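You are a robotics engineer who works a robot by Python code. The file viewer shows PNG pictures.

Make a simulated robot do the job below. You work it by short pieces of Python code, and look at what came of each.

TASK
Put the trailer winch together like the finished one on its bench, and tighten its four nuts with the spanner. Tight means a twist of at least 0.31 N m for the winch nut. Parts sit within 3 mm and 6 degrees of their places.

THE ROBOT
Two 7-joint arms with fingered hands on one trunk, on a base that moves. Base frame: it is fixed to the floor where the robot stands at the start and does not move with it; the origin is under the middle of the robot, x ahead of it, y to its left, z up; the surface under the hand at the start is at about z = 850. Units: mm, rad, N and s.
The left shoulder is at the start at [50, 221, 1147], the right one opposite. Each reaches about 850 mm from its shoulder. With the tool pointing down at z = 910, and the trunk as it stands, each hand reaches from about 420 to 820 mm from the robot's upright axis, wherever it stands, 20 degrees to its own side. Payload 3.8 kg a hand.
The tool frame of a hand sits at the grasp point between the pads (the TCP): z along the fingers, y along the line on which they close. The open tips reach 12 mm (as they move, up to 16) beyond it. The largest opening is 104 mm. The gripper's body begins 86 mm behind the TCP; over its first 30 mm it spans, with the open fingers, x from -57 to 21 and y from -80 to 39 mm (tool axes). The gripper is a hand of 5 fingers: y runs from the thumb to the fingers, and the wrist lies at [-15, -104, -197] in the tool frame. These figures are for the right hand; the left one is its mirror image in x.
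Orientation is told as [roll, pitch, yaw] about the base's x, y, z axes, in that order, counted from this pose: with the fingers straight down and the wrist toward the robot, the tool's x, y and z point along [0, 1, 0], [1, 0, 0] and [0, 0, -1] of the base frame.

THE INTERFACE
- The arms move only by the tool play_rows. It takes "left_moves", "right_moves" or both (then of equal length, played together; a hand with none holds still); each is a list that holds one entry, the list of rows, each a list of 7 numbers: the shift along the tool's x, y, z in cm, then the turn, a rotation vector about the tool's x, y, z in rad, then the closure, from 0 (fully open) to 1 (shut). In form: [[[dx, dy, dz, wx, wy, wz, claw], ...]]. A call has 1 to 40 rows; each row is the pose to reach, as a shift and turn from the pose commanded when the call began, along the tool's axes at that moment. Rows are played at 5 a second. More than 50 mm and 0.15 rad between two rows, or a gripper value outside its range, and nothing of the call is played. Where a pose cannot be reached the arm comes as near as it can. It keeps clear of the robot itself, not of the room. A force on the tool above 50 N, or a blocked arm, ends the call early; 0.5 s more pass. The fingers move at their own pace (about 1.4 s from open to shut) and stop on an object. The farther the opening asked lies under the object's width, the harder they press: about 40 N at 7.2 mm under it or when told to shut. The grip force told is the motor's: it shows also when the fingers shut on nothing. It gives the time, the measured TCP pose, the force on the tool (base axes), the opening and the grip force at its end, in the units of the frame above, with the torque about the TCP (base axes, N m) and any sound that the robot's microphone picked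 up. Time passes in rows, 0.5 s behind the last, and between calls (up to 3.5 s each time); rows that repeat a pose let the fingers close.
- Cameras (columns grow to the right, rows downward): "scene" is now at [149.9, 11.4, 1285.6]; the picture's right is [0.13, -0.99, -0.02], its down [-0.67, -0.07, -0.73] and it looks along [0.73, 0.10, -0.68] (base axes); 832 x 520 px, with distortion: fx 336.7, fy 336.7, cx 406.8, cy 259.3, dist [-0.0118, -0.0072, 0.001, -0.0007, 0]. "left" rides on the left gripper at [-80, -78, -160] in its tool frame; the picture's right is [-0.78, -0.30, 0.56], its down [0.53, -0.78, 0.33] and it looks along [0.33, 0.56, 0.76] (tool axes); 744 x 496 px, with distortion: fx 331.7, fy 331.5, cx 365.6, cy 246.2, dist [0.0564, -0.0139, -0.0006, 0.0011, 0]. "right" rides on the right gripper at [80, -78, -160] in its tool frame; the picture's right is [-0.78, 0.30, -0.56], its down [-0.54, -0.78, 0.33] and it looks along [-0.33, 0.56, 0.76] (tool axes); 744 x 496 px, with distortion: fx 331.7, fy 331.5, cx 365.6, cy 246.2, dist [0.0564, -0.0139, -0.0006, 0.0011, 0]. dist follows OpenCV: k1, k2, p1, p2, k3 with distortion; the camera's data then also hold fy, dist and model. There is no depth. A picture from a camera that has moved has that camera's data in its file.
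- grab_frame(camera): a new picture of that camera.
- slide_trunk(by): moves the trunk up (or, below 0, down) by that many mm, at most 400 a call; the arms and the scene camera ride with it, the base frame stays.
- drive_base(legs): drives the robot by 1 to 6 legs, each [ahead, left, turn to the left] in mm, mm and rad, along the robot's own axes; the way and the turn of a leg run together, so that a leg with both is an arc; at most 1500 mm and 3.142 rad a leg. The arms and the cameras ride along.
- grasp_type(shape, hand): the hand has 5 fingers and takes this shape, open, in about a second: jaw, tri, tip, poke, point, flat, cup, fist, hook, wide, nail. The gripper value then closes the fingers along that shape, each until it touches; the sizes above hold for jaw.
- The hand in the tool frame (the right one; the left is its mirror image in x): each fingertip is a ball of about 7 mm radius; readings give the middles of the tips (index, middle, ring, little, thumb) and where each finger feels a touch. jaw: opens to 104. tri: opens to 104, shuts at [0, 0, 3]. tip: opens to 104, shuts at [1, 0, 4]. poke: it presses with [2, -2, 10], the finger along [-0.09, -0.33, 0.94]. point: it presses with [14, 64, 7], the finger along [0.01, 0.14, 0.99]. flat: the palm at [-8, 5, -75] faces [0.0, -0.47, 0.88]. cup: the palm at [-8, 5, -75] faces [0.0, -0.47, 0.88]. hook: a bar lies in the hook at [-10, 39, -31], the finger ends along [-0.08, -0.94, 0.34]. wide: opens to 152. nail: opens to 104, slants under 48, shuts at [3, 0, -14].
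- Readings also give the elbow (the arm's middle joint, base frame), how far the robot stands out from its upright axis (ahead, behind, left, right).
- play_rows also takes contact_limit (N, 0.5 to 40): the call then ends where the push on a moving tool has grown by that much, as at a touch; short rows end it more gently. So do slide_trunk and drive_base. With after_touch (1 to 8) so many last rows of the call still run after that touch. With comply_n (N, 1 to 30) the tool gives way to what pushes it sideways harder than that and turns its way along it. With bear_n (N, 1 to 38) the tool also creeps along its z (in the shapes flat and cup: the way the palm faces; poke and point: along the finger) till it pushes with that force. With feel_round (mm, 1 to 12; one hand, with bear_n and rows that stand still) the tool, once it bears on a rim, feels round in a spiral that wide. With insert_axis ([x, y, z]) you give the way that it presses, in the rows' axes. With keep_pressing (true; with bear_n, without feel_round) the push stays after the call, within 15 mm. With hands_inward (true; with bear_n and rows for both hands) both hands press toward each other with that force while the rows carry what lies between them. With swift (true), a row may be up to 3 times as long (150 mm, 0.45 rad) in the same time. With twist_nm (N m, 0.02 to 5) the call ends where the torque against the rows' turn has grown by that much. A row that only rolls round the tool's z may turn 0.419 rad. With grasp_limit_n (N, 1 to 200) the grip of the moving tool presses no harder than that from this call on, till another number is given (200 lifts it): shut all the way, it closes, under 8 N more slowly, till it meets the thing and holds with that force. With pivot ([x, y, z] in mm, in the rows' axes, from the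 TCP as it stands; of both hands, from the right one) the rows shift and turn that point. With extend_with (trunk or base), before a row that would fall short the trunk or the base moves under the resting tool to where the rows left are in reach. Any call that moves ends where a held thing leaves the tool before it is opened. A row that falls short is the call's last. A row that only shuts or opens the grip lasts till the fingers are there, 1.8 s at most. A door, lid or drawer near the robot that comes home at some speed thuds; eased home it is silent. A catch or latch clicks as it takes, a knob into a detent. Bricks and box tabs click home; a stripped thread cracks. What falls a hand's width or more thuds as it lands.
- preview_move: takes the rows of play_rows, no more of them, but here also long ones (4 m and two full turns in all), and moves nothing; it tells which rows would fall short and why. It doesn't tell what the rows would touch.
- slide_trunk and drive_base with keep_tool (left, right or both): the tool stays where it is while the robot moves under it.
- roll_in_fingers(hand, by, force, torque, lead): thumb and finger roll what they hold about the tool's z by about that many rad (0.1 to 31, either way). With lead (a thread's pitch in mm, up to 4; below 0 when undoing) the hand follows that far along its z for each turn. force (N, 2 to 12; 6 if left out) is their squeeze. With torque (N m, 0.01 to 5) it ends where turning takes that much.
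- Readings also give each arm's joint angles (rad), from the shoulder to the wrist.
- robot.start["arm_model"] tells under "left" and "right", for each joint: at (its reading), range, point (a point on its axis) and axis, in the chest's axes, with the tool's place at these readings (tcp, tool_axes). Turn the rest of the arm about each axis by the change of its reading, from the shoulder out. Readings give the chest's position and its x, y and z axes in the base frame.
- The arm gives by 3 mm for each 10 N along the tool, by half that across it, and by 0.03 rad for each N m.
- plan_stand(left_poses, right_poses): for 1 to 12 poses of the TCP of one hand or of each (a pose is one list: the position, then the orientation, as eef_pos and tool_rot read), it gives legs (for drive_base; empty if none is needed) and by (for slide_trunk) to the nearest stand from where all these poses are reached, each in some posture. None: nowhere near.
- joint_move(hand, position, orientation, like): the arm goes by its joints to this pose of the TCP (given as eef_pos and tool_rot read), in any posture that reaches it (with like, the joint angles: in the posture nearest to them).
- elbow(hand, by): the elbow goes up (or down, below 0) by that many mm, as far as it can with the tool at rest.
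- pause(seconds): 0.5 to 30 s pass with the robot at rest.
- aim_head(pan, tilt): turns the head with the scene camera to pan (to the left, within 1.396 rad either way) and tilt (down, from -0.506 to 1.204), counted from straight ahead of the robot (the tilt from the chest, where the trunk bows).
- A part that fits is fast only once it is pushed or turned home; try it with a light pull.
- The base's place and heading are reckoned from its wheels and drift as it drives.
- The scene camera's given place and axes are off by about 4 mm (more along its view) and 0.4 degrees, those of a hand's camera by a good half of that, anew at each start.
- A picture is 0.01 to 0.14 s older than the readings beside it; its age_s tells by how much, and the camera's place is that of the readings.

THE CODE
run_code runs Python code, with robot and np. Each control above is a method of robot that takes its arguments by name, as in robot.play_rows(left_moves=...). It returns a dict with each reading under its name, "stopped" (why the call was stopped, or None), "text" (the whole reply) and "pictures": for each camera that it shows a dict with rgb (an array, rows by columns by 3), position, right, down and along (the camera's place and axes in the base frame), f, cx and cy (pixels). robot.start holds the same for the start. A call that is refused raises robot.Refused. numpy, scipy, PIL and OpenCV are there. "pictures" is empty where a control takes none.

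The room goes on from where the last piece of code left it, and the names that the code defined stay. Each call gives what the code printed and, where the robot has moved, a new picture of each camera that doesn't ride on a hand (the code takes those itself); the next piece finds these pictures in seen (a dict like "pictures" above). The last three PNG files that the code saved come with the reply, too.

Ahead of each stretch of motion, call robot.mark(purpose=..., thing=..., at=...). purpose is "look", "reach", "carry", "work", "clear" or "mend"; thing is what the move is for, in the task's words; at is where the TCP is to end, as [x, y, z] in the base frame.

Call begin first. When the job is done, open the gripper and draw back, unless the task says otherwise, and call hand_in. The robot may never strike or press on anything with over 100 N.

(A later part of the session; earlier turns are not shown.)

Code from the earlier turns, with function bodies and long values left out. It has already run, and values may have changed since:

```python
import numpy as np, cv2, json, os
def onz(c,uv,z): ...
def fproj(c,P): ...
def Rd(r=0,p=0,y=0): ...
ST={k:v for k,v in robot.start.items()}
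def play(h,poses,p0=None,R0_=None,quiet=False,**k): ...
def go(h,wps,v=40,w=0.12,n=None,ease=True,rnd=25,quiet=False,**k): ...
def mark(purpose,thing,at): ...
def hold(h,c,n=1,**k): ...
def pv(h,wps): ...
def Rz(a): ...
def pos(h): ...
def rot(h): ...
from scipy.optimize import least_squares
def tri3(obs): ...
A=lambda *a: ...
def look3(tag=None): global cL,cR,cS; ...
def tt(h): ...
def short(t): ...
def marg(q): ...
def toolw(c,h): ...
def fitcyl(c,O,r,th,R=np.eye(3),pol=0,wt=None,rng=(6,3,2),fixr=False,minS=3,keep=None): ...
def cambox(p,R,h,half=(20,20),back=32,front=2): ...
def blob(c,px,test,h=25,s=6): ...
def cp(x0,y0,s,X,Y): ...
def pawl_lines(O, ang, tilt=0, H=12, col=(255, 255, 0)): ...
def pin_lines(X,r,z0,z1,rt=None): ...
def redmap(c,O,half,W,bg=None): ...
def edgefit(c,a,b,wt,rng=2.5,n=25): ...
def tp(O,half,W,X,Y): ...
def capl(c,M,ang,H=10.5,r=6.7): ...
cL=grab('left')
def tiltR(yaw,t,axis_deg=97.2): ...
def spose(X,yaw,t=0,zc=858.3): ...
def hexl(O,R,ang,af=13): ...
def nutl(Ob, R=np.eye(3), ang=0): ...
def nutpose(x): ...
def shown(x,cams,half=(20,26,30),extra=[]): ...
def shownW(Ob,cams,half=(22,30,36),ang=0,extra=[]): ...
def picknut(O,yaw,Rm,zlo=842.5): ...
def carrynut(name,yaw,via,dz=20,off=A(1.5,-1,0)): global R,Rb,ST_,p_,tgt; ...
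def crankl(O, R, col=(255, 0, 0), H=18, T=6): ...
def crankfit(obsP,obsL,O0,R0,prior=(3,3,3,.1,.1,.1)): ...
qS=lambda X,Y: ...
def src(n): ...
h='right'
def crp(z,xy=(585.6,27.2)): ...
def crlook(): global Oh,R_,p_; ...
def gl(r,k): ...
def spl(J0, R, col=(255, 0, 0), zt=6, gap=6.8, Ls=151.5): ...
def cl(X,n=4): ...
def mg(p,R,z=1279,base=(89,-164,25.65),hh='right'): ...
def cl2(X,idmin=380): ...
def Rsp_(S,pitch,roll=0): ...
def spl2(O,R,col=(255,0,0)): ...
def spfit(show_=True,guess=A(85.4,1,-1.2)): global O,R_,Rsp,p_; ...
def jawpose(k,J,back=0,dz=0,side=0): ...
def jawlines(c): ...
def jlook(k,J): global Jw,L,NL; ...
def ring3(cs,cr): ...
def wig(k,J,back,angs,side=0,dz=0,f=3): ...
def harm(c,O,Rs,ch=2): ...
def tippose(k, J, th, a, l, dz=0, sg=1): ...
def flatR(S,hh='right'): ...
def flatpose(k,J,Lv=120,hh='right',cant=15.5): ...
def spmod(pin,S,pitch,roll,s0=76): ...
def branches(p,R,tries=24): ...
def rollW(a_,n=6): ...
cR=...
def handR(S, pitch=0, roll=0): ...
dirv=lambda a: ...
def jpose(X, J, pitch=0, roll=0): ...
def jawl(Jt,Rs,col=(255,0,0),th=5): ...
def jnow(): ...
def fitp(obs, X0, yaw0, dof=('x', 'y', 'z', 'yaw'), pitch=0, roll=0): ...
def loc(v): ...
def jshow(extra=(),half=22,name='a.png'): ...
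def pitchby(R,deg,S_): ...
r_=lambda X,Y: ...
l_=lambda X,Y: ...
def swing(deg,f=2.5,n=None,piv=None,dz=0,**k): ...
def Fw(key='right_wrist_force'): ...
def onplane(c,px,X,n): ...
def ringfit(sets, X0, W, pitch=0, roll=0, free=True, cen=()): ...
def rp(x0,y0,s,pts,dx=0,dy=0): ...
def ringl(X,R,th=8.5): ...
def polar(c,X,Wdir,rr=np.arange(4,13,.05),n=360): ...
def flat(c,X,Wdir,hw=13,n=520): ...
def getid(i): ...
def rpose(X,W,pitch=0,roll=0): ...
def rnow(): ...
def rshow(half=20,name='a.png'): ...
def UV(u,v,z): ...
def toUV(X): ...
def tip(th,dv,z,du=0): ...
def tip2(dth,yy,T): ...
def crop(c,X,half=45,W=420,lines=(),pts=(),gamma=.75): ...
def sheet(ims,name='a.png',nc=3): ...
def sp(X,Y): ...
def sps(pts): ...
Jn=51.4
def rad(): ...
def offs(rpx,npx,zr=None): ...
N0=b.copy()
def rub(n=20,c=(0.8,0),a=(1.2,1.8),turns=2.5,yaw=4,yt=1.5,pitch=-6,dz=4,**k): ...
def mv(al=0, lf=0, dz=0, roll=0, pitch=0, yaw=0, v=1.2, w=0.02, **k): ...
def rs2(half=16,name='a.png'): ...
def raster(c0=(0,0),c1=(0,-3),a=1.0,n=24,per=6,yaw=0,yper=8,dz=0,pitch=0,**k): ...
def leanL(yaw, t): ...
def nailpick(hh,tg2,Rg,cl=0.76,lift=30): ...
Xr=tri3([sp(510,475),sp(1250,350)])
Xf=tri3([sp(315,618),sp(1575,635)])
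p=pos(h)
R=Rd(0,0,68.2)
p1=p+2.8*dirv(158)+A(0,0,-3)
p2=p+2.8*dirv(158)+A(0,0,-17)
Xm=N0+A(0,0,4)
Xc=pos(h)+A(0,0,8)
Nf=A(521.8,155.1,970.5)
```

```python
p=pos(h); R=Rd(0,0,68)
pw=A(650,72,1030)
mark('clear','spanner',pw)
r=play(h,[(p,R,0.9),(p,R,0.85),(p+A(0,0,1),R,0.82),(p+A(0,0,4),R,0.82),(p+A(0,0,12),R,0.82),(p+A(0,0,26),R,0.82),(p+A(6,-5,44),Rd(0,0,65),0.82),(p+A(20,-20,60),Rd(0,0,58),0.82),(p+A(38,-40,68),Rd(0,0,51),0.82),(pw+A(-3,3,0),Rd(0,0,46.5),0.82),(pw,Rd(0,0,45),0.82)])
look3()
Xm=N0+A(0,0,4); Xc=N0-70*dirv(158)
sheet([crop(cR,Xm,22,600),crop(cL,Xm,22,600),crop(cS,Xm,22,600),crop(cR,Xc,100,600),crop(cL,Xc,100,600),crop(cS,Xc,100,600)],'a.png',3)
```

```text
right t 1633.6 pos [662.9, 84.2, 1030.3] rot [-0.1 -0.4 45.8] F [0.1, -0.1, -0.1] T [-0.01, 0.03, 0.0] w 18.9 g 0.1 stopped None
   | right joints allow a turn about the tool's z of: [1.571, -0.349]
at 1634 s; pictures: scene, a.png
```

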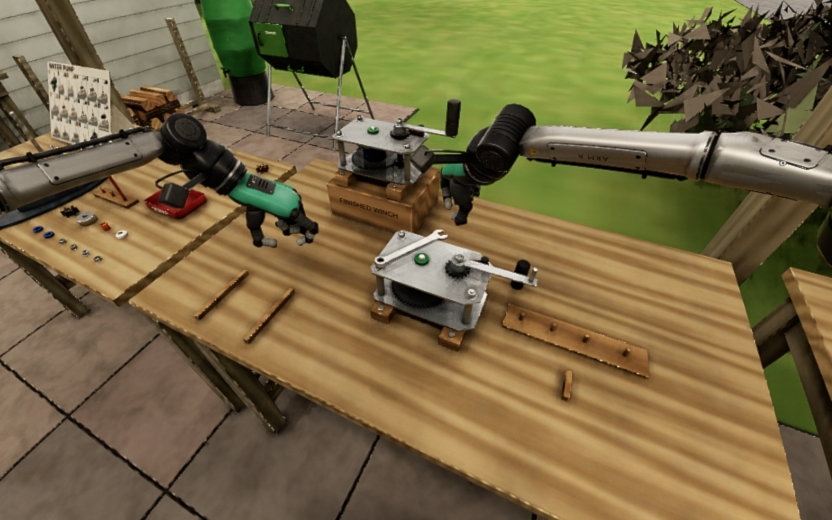

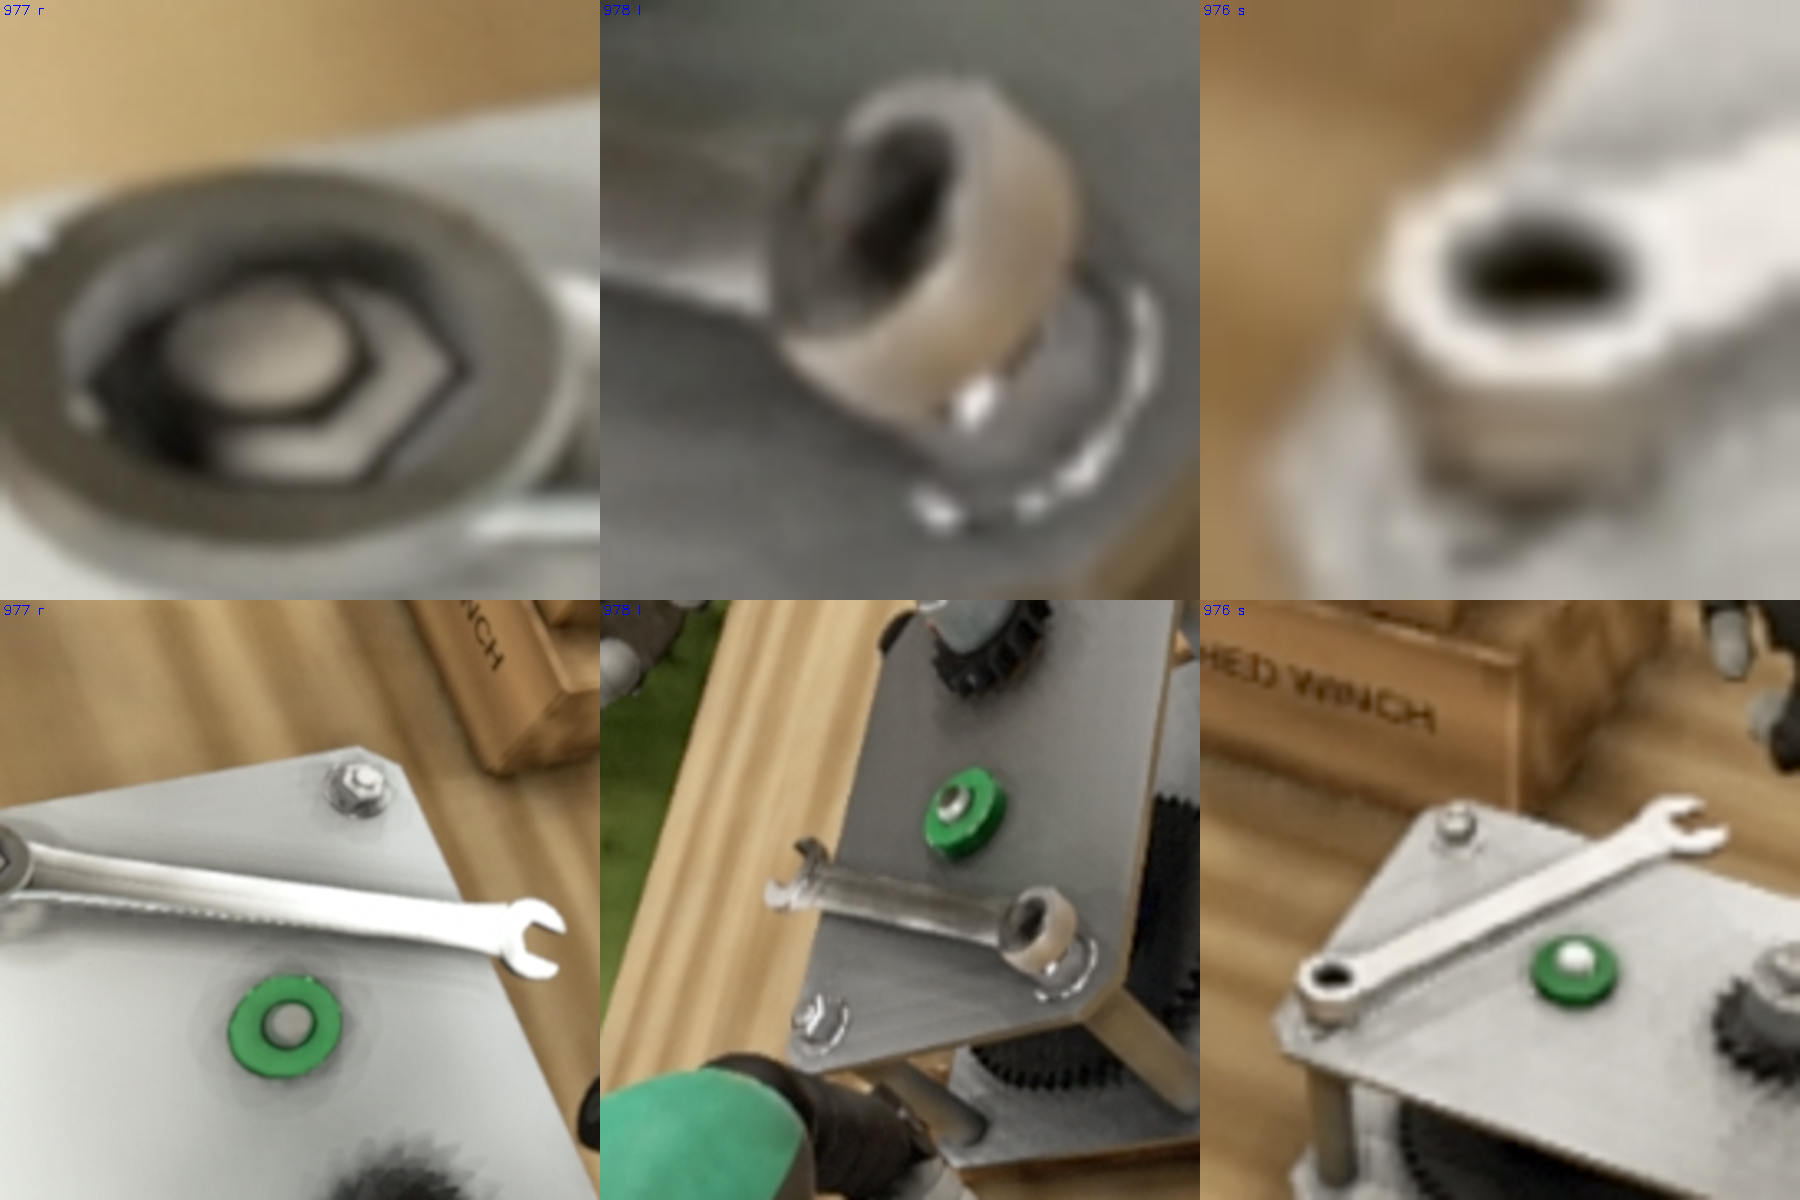

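```python
hl='left'
PL=A(-2.5,-1.2,-14.2)
Xring=A(523.0,155.3,976.5)
Rg=Rd(0,0,-97); tg=Xring-Rg@PL
print(np.round(tg,1))
mark('reach','spanner',tg)
r=go(hl,[(tg+A(-12,22,48),Rd(0,0,-88),0.68),(tg+A(0,0,16),Rg,0.68)],v=24,w=0.1)
look3()
def tipl(hh): return [pos(hh)+rot(hh)@A(*ST[hh+'_fingertips'][i]) for i in (0,4)]
Xm=N0+A(0,0,10); Xc=N0-50*dirv(158)
sheet([crop(cR,Xm,30,600),crop(cL,Xm,30,600),crop(cS,Xm,30,600),crop(cR,Xc,100,600),crop(cL,Xc,100,600),crop(cS,Xc,100,600)],'a.png',3)
print(tipl(hl),ST['left_fingertips'])
```

```text
[525.3 153.8 962.3]
left t 1636.0 pos [539.9, 163.4, 978.7] rot [  0.2   0.2 -96.3] F [0.2, 1.0, 0.1] T [-0.01, 0.0, -0.02] w 33.3 g 0.0 stopped None
   | left joints allow a turn about the tool's z of: [0.349, -1.222]
[array([521.4 , 130.56, 991.8 ]), array([527.97, 177.5 , 993.79])] [[-2.1, 23.1, -13.2], [8.4, -3.8, -47.4], [24.9, -6.6, -54.8], [36.0, -7.8, -61.8], [-1.4, -24.3, -15.0]]
at 1636 s; pictures: scene, a.png
```

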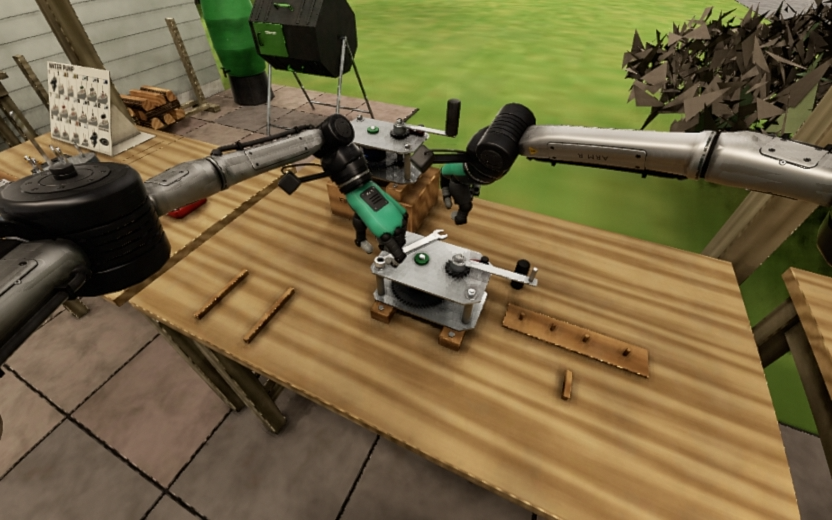

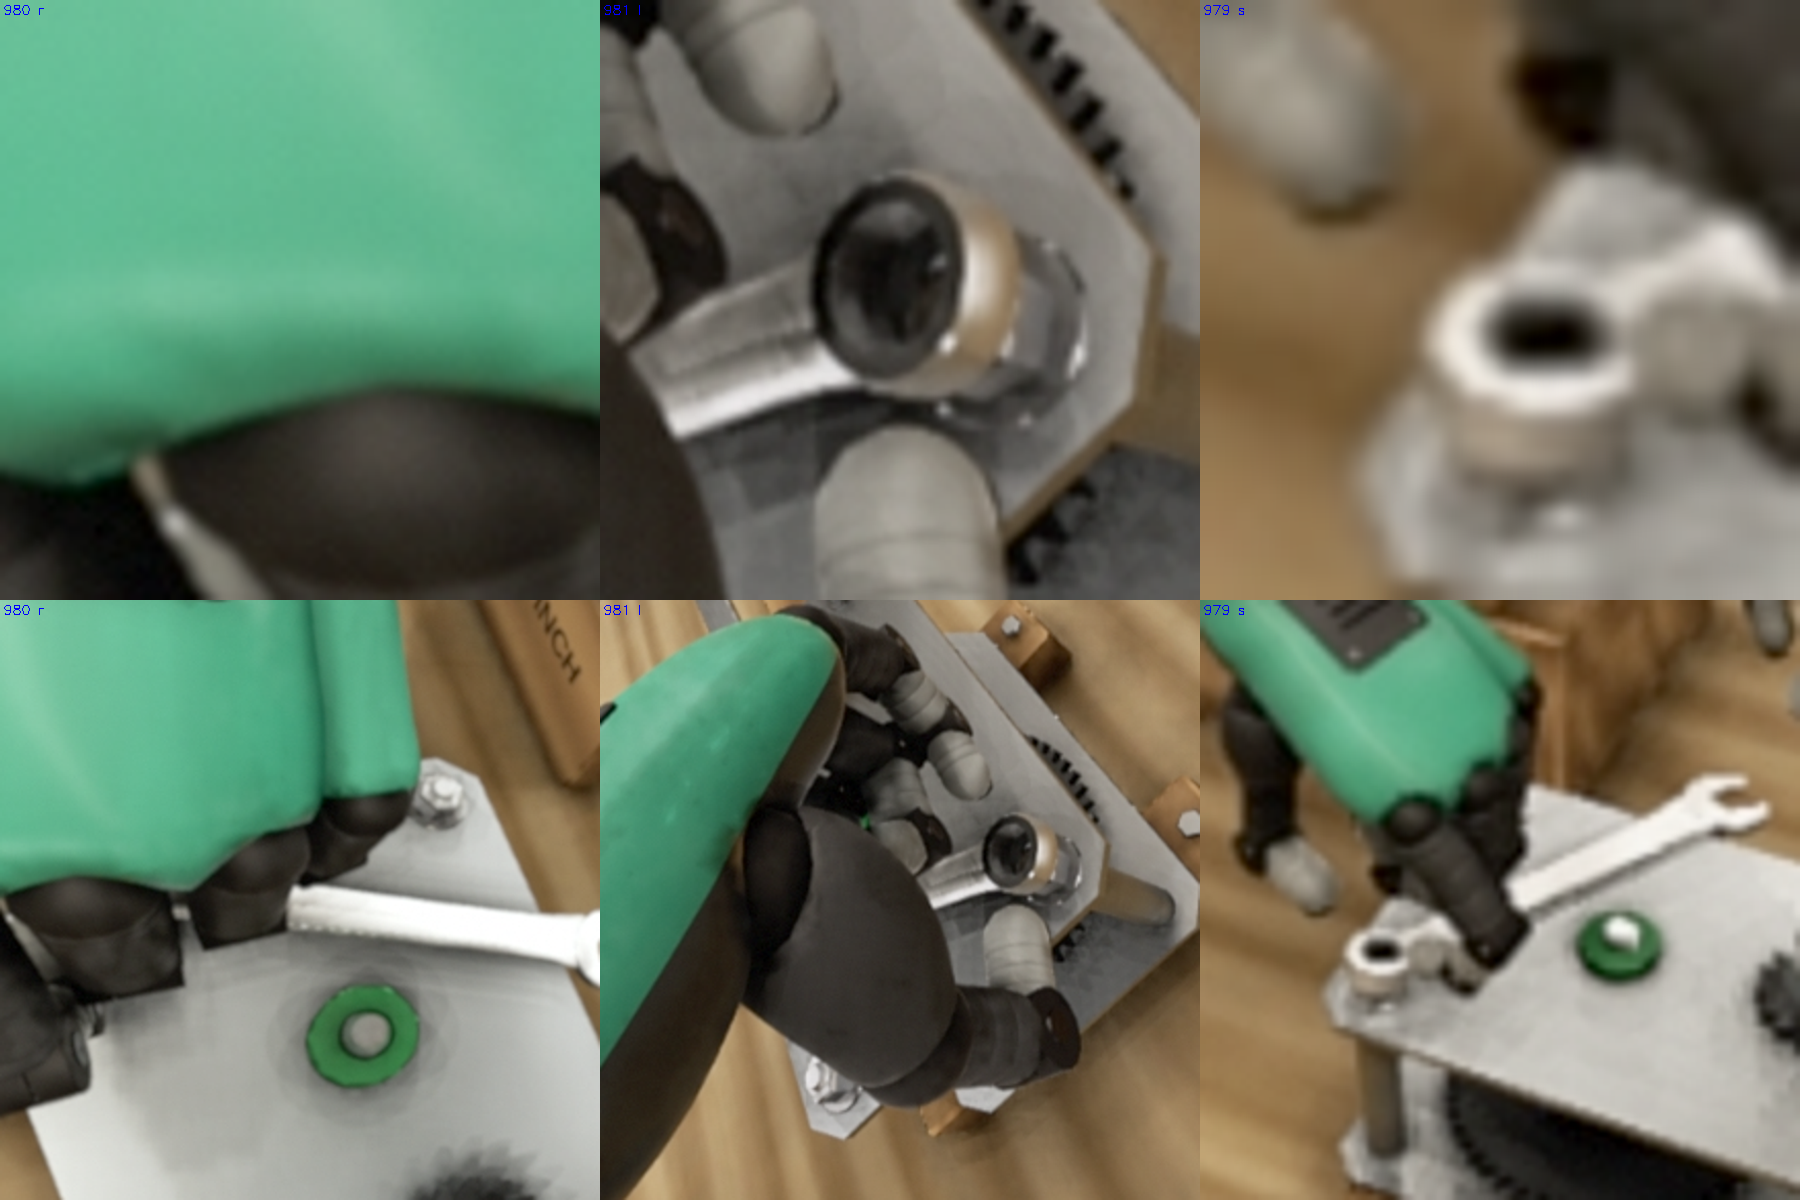

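```python
c_,q_=sp(887,275)
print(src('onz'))
for z in (978.5,979.5,980.5): print(onz(c_,q_,z))
cs_,qs_=sp(1533,340); print(tri3([(c_,q_),(cs_,qs_)]))
c_,q_=sp(1000,333)
for z in (962,963.5): print('flange',onz(c_,q_,z))
L=ringl(A(523,155.3,979.5),Rsp_(158,5,0),10.3)+nutl(A(523,156.3,961.5),ang=Jn+30)[0:2]
T=[np.array([t+7*dirv(a) for a in range(0,361,20)]) for t in tipl(hl)]
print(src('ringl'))
sheet([crop(cL,Xm,30,800,L),crop(cS,Xm,30,800,L)],'a.png',2)
```

```text
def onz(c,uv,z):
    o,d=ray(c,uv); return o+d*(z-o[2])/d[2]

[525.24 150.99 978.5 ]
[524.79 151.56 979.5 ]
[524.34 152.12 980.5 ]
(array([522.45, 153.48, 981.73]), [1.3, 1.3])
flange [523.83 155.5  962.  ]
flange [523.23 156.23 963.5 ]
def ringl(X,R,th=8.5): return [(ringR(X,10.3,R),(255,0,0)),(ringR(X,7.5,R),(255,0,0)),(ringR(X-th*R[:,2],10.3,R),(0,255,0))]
at 1636 s; pictures: a.png
```

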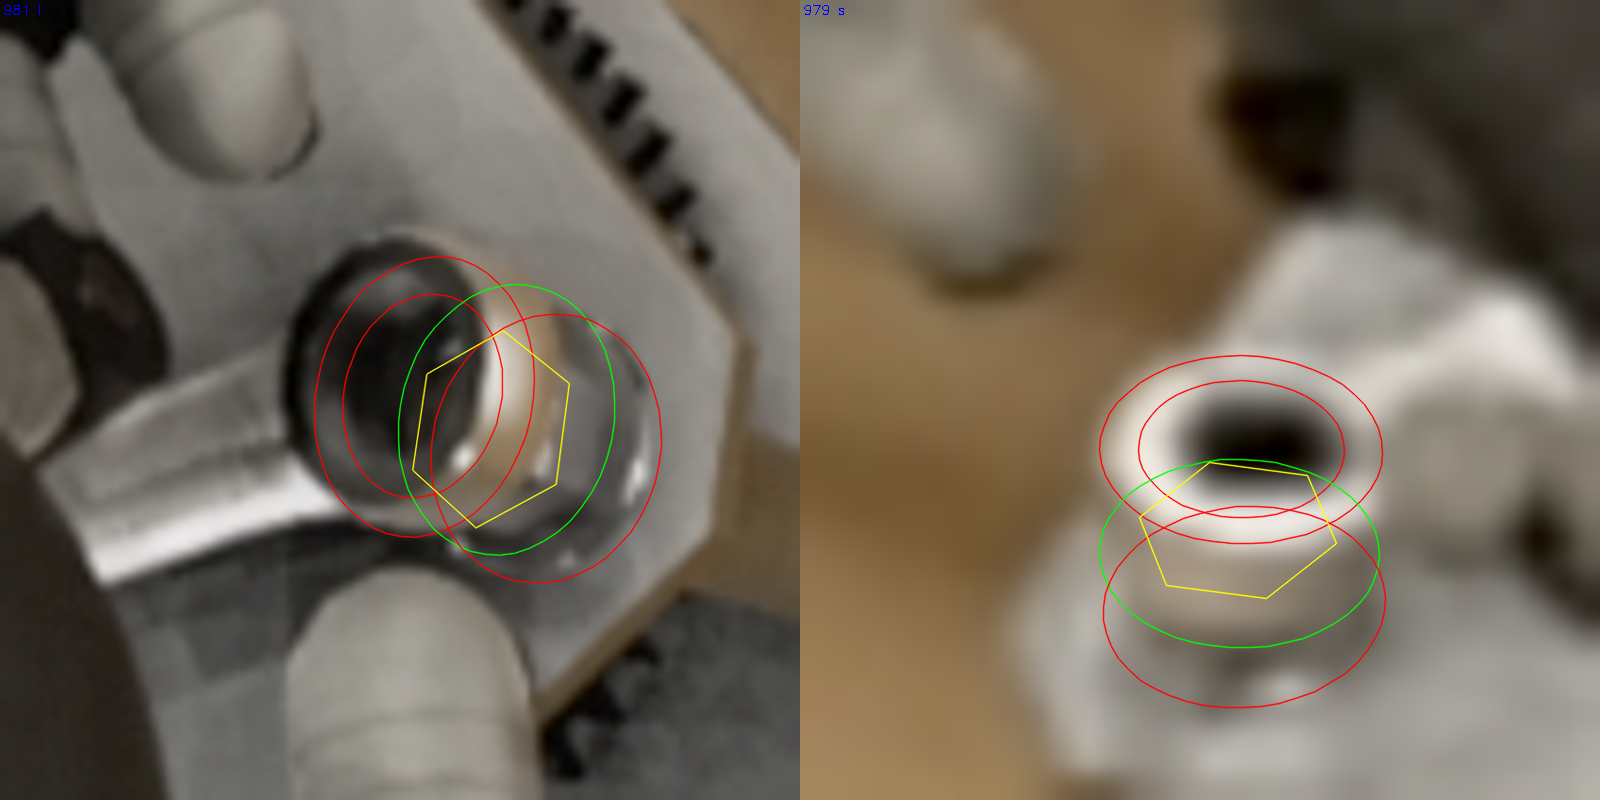

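```python
Xring=A(523.8,153.2,977.0); tg=Xring-Rg@PL
mark('reach','spanner',tg)
r=go(hl,[(tg+A(0,0,3),Rg,0.70),(tg,Rg,0.70)],v=5,rnd=1,contact_limit=3,quiet=True)
print(r['stopped'],pos(hl))
r=play(hl,[(tg,Rg,0.76),(tg,Rg,0.8),(tg,Rg,1),(tg,Rg,1)],grasp_limit_n=8)
look3()
def lshow(name='a.png',half=22):
    look3(); Xm=N1+A(0,0,4); Xc=N1-60*dirv(160)
    sheet([crop(cL,Xm,half,600),crop(cS,Xm,half,600),crop(cR,Xc,100,600)],name,3)
    f=ST['left_fingertips']; print(tt(hl),f[0],f[4],'mid',np.round(np.mean(tipl(hl),0),2),'F',ST['left_wrist_force'],'T',ST['left_wrist_torque'])
N1=A(523.3,156.1,970.5)
lshow()
```

```text
None [524.5 153.1 961.9]
left t 1640.1 pos [540.0, 162.1, 962.9] rot [ -0.2  -0.2 -96.2] F [0.7, 0.5, 0.0] T [0.01, 0.06, -0.02] w 15.4 g 7.9 stopped None
   | left_mean force: [-0.05, -0.06, 0.14]
   | left_touch: [[-0.6, 9.9, -11.0], -, -, -, [-4.3, -8.8, -15.3]]
   | right_mean force: [-0.03, -0.12, -0.05]
   | left joints allow a turn about the tool's z of: [0.349, -1.222]
[-0.6, 9.9, -11.0] None [-4.3, -8.8, -15.3] [-2.7, 15.2, -14.0] [-3.3, -15.5, -16.6] mid [523.59 152.52 978.21] F [0.7, 0.5, 0.0] T [0.01, 0.06, -0.02]
at 1640 s; pictures: scene, a.png
```

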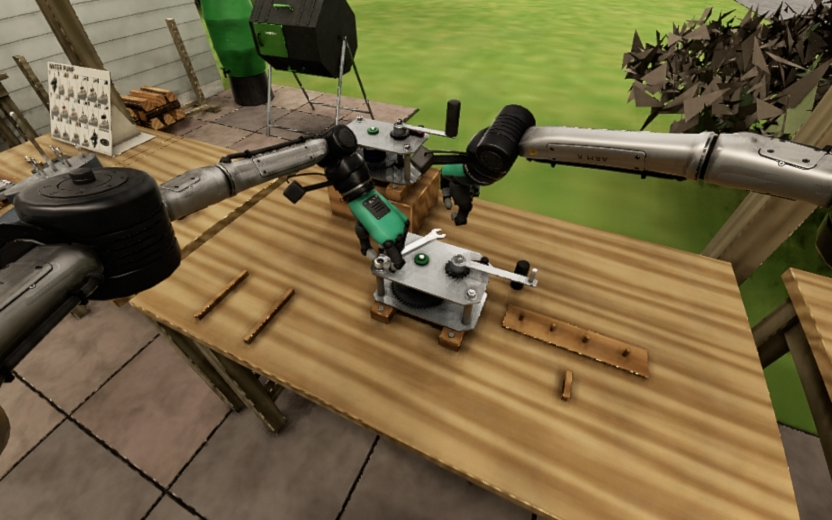

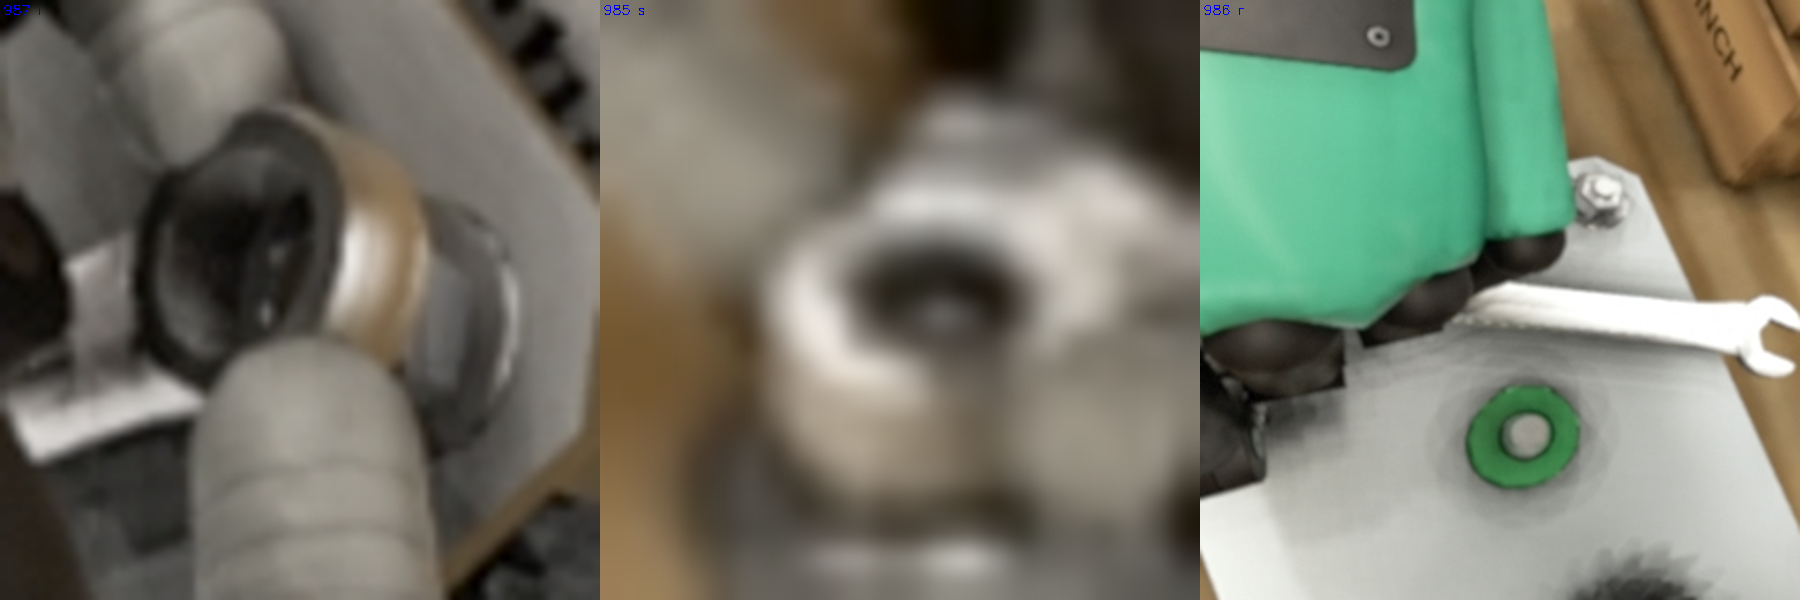

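```python
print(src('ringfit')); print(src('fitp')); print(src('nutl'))
sheet([crop(cL,N1+A(0,0,4),20,1000,gamma=0.55)],'a.png',1)
```

```text
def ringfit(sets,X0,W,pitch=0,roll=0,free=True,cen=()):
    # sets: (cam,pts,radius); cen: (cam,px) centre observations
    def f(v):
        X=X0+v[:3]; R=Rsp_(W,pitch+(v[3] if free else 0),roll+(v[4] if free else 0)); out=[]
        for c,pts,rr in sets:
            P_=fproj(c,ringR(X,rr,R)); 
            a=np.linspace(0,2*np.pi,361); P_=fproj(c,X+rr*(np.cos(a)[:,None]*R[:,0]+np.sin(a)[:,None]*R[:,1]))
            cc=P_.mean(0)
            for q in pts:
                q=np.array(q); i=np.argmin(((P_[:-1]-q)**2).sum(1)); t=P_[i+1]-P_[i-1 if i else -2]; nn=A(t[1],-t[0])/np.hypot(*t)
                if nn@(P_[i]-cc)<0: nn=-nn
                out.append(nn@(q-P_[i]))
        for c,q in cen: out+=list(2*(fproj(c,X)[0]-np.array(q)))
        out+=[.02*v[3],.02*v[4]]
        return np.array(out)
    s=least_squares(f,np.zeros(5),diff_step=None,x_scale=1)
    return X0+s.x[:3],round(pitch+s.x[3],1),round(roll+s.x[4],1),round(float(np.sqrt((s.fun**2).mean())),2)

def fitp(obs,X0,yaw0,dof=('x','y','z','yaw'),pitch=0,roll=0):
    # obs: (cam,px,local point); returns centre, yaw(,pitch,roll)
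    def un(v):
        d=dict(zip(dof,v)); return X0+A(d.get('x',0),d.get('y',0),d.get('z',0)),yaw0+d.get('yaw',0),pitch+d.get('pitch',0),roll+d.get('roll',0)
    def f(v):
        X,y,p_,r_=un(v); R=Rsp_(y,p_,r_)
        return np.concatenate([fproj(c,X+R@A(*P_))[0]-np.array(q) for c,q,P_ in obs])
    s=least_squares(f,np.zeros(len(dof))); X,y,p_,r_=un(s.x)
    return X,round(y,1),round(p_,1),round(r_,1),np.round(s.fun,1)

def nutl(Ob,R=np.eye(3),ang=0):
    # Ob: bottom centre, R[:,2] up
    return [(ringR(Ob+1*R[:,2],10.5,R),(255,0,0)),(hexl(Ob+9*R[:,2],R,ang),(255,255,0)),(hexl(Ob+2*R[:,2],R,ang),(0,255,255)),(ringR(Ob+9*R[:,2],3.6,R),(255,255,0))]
at 1640 s; pictures: a.png
```

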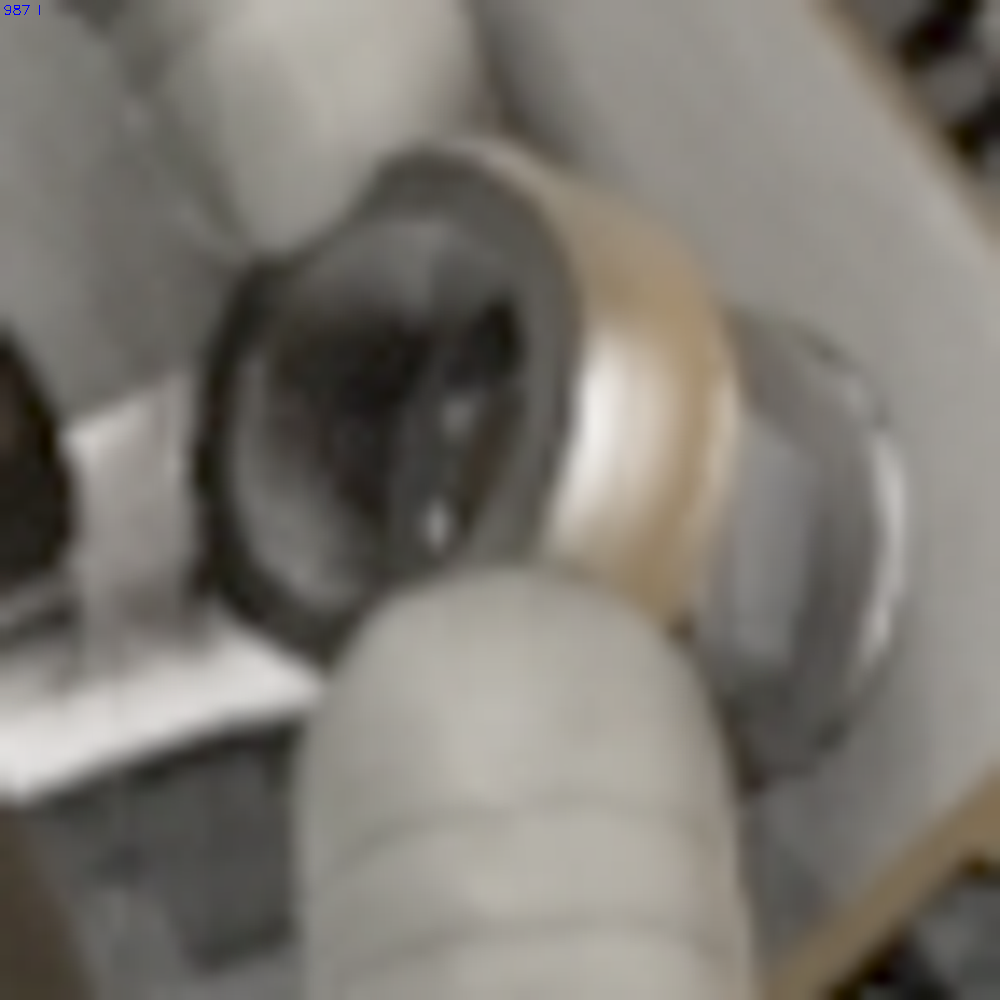

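```python
top=sps([(430,150),(500,175),(550,230),(580,310),(573,420),(545,520),(310,655),(245,615),(205,545),(194,470),(203,380),(235,290)])
bot=sps([(680,245),(720,310),(738,400),(727,490),(695,580)])
fl=sps([(800,335),(865,390),(903,490),(893,620),(855,700),(800,765)])
def circres(c,pts,X,R,rr):
    a=np.linspace(0,2*np.pi,721); P_=fproj(c,X+rr*(np.cos(a)[:,None]*R[:,0]+np.sin(a)[:,None]*R[:,1])); cc=P_.mean(0); out=[]
    for q in pts:
        q=np.array(q); i=np.argmin(((P_[:-1]-q)**2).sum(1)); t=P_[i+1]-P_[i-1 if i else -2]; nn=A(t[1],-t[0])/np.hypot(*t)
        if nn@(P_[i]-cc)<0: nn=-nn
        out.append(nn@(q-P_[i]))
    return out
def f_(v,z=None):
    X=v[:3].copy(); R=Rsp_(160,v[3],v[4])
    return np.array(circres(*top,X,R,10.3)+circres(*bot,X-v[5]*R[:,2],R,10.3)+[0.1*(v[5]-8.5),0.3*(X[2]-z)])
for z in (979,981,983):
    s=least_squares(f_,[523,153,980,5,0,8.5],kwargs=dict(z=z)); print(np.round(s.x,1),np.round(np.sqrt((s.fun**2).mean()),2), 'tool',np.round(rot(hl).T@(s.x[:3]-pos(hl)),1))
s2=least_squares(lambda v:circres(*fl,A(v[0],v[1],962.5),np.eye(3),10.5),[523,156]); print(s2.x,np.round(s2.fun,2))
for i in (0,4): print(pos(hl)+rot(hl)@A(*ST['left_touch'][i]),pos(hl)+rot(hl)@A(*ST['left_fingertips'][i]))
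```

```text
[525.6 149.6 976.4   8.3  -0.9   9.2] 0.31 tool [ -0.7   2.5 -13.4]
[525.  150.4 977.5   8.9  -0.7   9. ] 0.39 tool [ -1.3   1.8 -14.6]
[524.4 151.2 978.8   9.7  -0.2   8.8] 0.48 tool [ -2.    1.1 -15.9]
[523.23 155.34] [-0.43  0.17  0.26  0.11 -0.14 -0.22]
[524.73 142.24 973.93] [522.01 137.25 976.96]
[523.36 161.27 978.19] [525.18 167.8  979.47]
at 1640 s; pictures: none, as the robot has not moved
```

```python
RL=rot(hl).T@(A(524.1,151.6,976)-pos(hl)); print(RL)
N1=A(523.3,155.5,970.5)
def lpose(dx=0,dy=0,z=976,yaw=-85):
    R=Rd(0,0,yaw); return A(N1[0]+dx,N1[1]+dy,z)-R@RL,R
p1,R1_=lpose(0,0,976,-85)
mark('work','spanner',p1)
r=go(hl,[(p1,R1_,1)],n=9,contact_limit=4)
lshow()
```

```text
[ -2.38   0.7  -13.09]
left t 1642.2 pos [537.7, 167.0, 964.0] rot [  0.1   0.3 -84.5] F [0.3, -1.7, 1.8] T [-0.01, -0.02, 0.01] w 15.4 g 7.8 stopped None
   | left_touch: [[-0.6, 9.8, -11.3], -, -, -, [-4.1, -8.8, -15.4]]
   | left joints allow a turn about the tool's z of: [0.524, -1.047]
[-0.6, 9.8, -11.3] None [-4.1, -8.8, -15.4] [-2.7, 15.2, -14.0] [-3.3, -15.5, -16.6] mid [521.25 156.72 979.3 ] F [0.3, -1.7, 1.8] T [-0.01, -0.02, 0.01]
at 1642 s; pictures: scene, a.png
```

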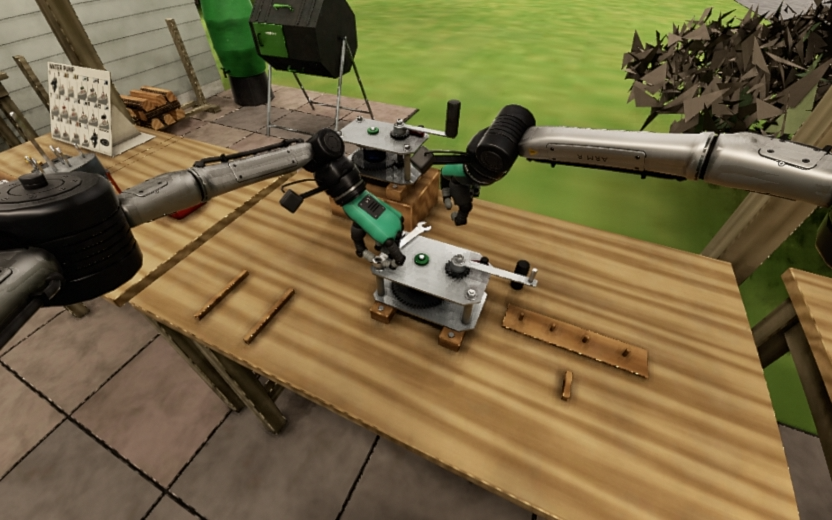

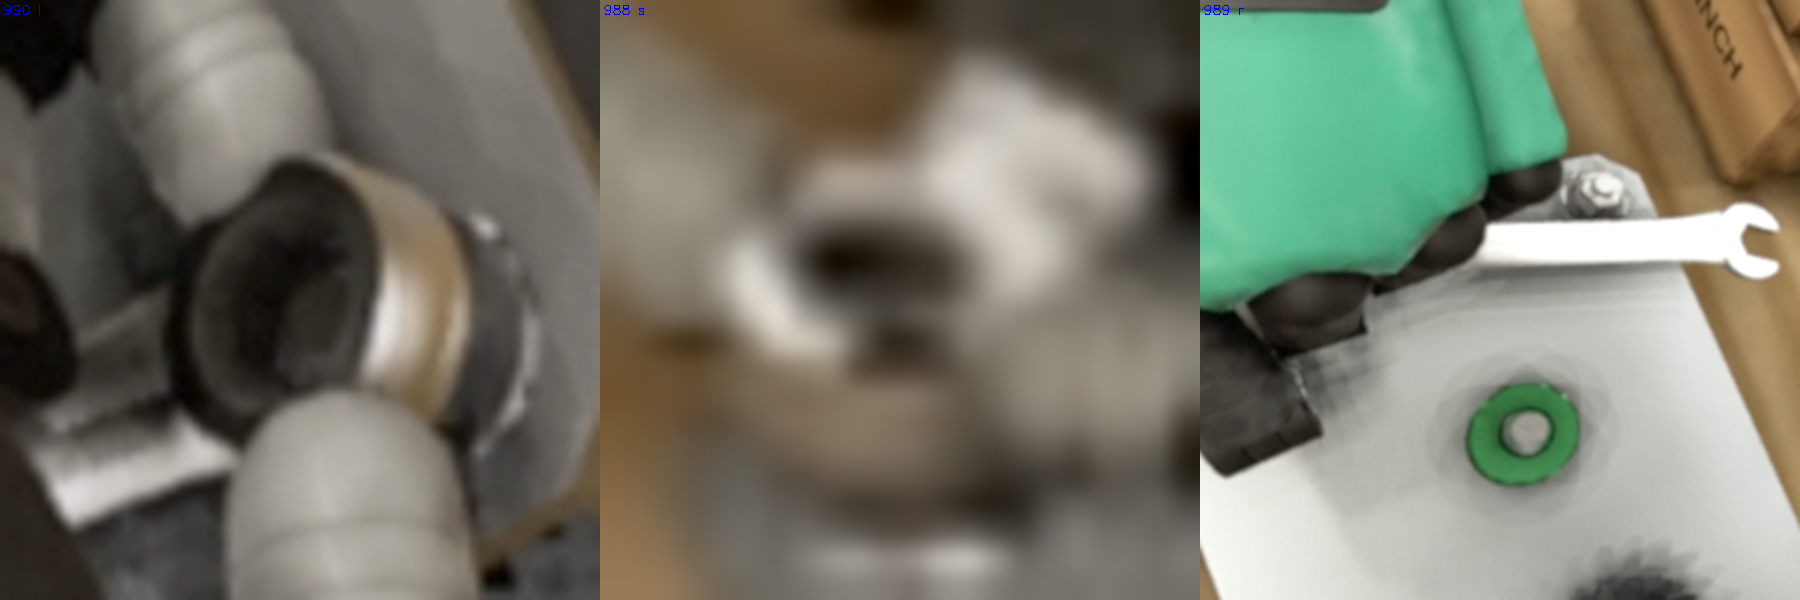

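```python
def lring(): return pos(hl)+rot(hl)@RL
print(lring()-N1)
Xo=N1-150*dirv(172)
L=ringl(lring()+A(0,0,3.3),Rsp_(172,6,0),8.8)+nutl(N1-A(0,0,9),ang=Jn+30)[0:2]
sheet([crop(cL,N1+A(0,0,4),20,800,gamma=0.55),crop(cL,N1+A(0,0,4),20,800,L,gamma=0.55),crop(cR,Xo,50,800),crop(cS,Xo,60,800)],'a.png',2)
```

```text
[-1.36  0.44  6.58]
at 1642 s; pictures: a.png
```

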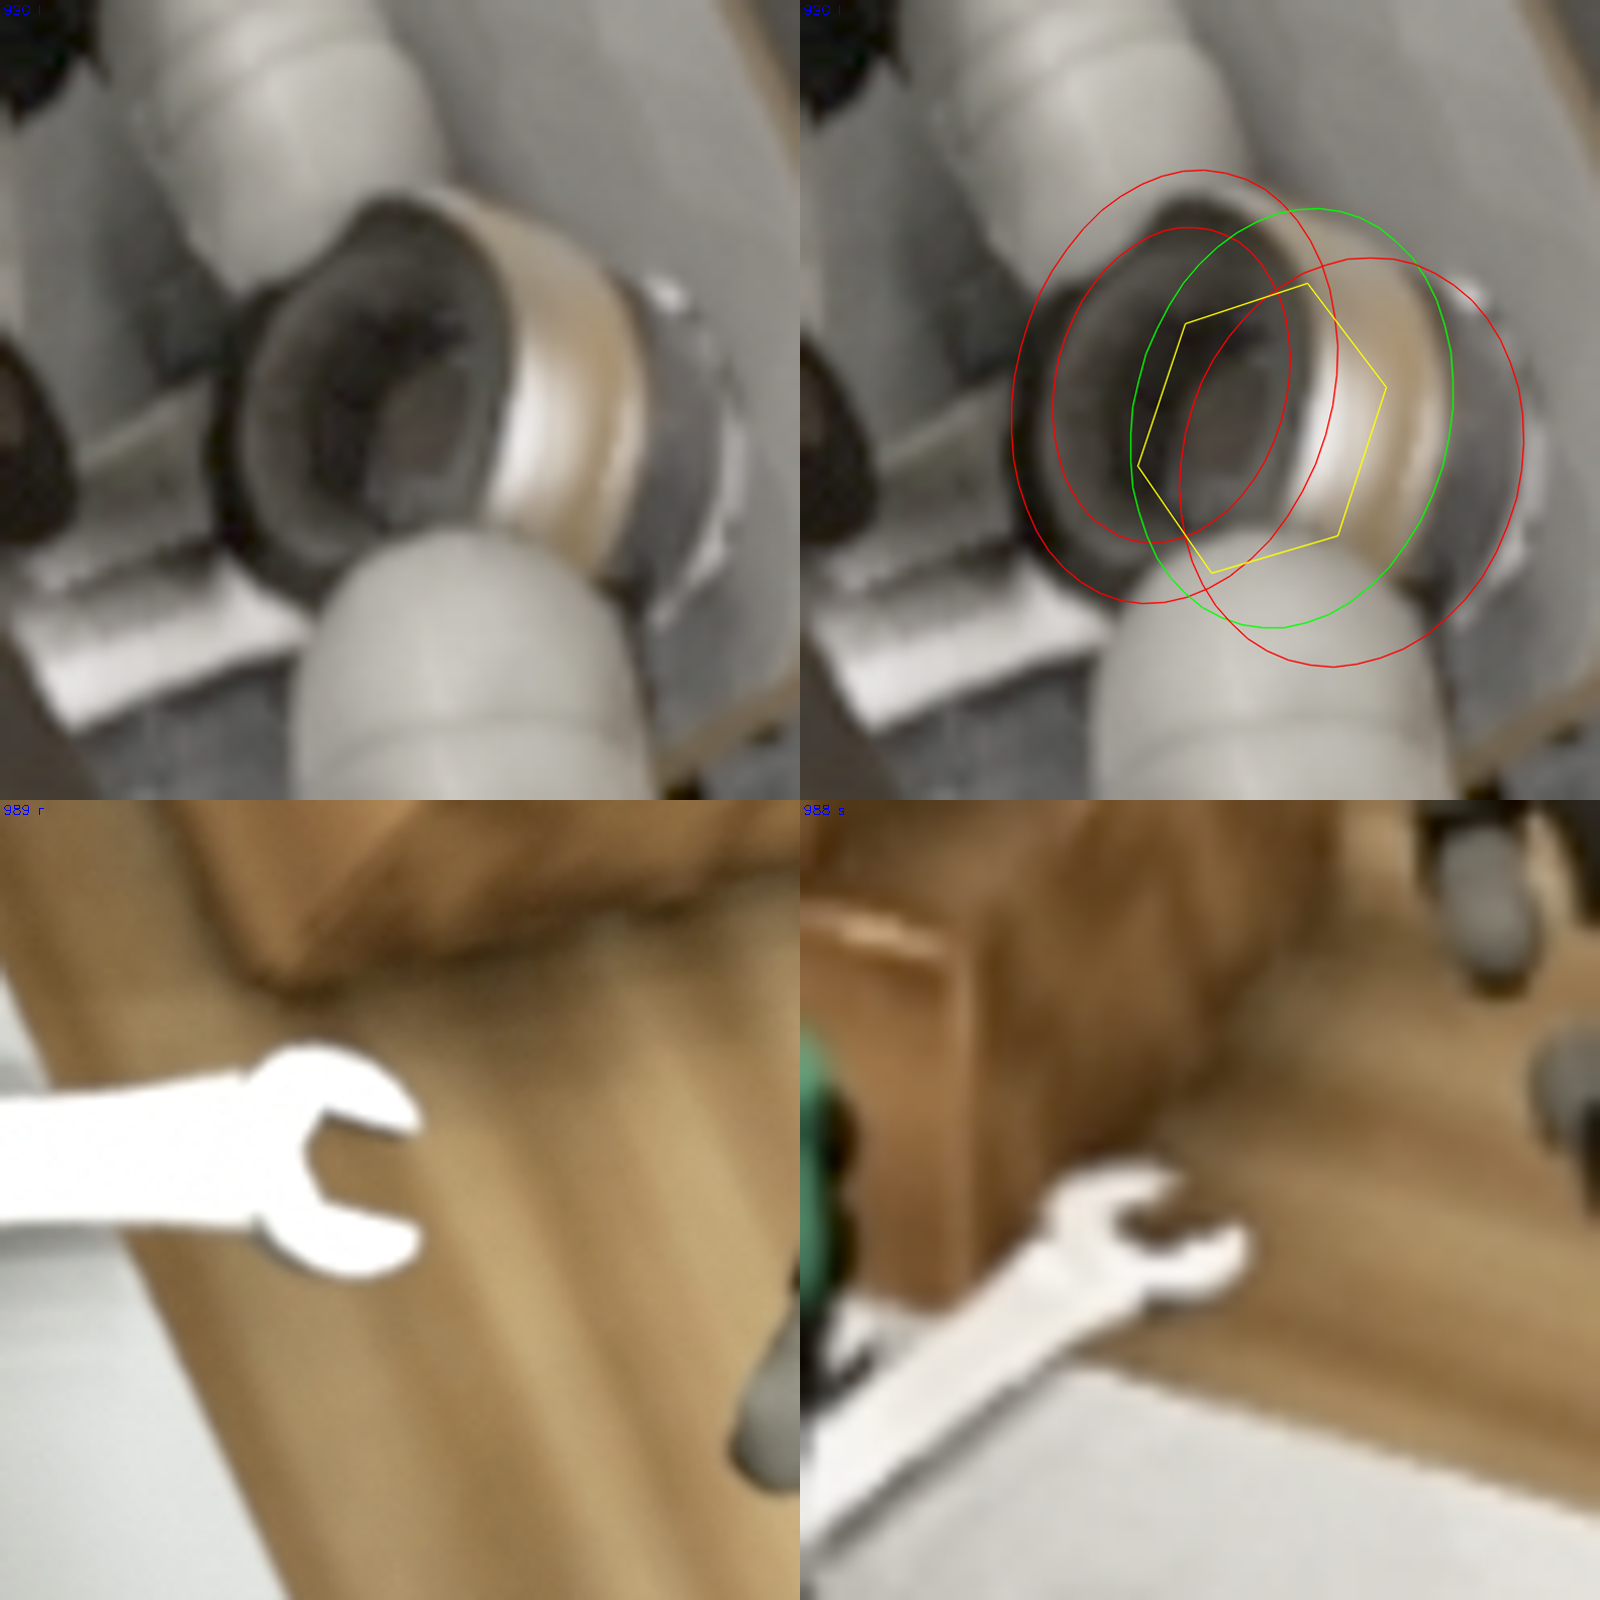

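```python
Xt=tri3([sp(305,1155),sp(1118,1222)]); d=lring()-Xt[0]; print(Xt,np.degrees(np.arctan2(d[1],d[0])),np.linalg.norm(d[:2]))
c_,q_=sp(305,1155); X_=onz(c_,q_,964); d=lring()-X_; print(X_,np.degrees(np.arctan2(d[1],d[0])),np.linalg.norm(d[:2]))
print(Jn)
```

```text
(array([658.07, 142.43, 974.31]), [0.8, 0.8]) 174.3317110581395 136.79603391722227
[664.41 145.   964.  ] 175.60559077700773 142.89305523740097
51.4
at 1642 s; pictures: none, as the robot has not moved
```

```python
p1,R1_=lpose(0.3,0,976.3,-88.8)
mark('work','spanner',p1-A(0,0,7))
r=go(hl,[(p1,R1_,1)],n=3,contact_limit=4,quiet=True); print(lring()-N1)
r=hold(hl,1,3,bear_n=5,feel_round=2.5)
print(r['text'][:600])
print(lring()-N1)
lshow()
```

```text
[ 0.03 -1.09  5.19]
left t 1659.8 pos [541.0, 162.6, 958.3] rot [ -0.3  -0.1 -87.4] F [0.7, 0.0, 5.1] T [-0.01, 0.03, 0.0] w 14.7 g 8.3 stopped None
   | left_mean force: [0.64, 0.5, 3.4]
   | left_touch: [[-3.7, 9.5, -14.9], -, -, -, [-2.9, -9.9, -14.0]]
   | right_mean force: [0.02, -0.02, -0.03]
   | left joints allow a turn about the tool's z of: [0.349, -3.491]
   | the left tool went since the first touch: [1.6, -2.6, -4.0]
time: 1659.8
left_eef_pos: [541.0, 162.6, 958.3]
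left_tool_rot: [-0.006, -0.001, -1.526]
left_wrist_force: [0.7, 0.0, 5.1]
left_mean force: [0.64, 0.5, 3.4]
left_wrist_torque: [-0.01, 0.03, 0.0]
left_gripper_width: 14.7
left_gripper_force: 8.3
left_shape: nail
left_fingertips: [[-3.2, 14.3, -14.6], [9.3, -2.3, -58.4], [24.9, -3.4, -64.5], [37.5, -6.1, -70.0], [-1.9, -15.5, -15.7]]
left_touch: [[-3.7, 9.5, -14.9], -, -, -, [-2.9, -9.9, -14.0]]
left_joint angles: [1.375, 0.407, -1.539, 0.881, 2.103, -1.398, -1.627]
left_elbow: [228.7, 243.3, 1217.1]
right_eef_pos: [663.1, 84.1, 1030.2]
right_too
[ 1.92 -3.8   0.9 ]
[-3.7, 9.5, -14.9] None [-2.9, -9.9, -14.0] [-3.2, 14.3, -14.6] [-1.9, -15.5, -15.7] mid [525.02 152.99 973.46] F [0.7, 0.0, 5.1] T [-0.01, 0.03, 0.0]
at 1660 s; pictures: scene, a.png
```

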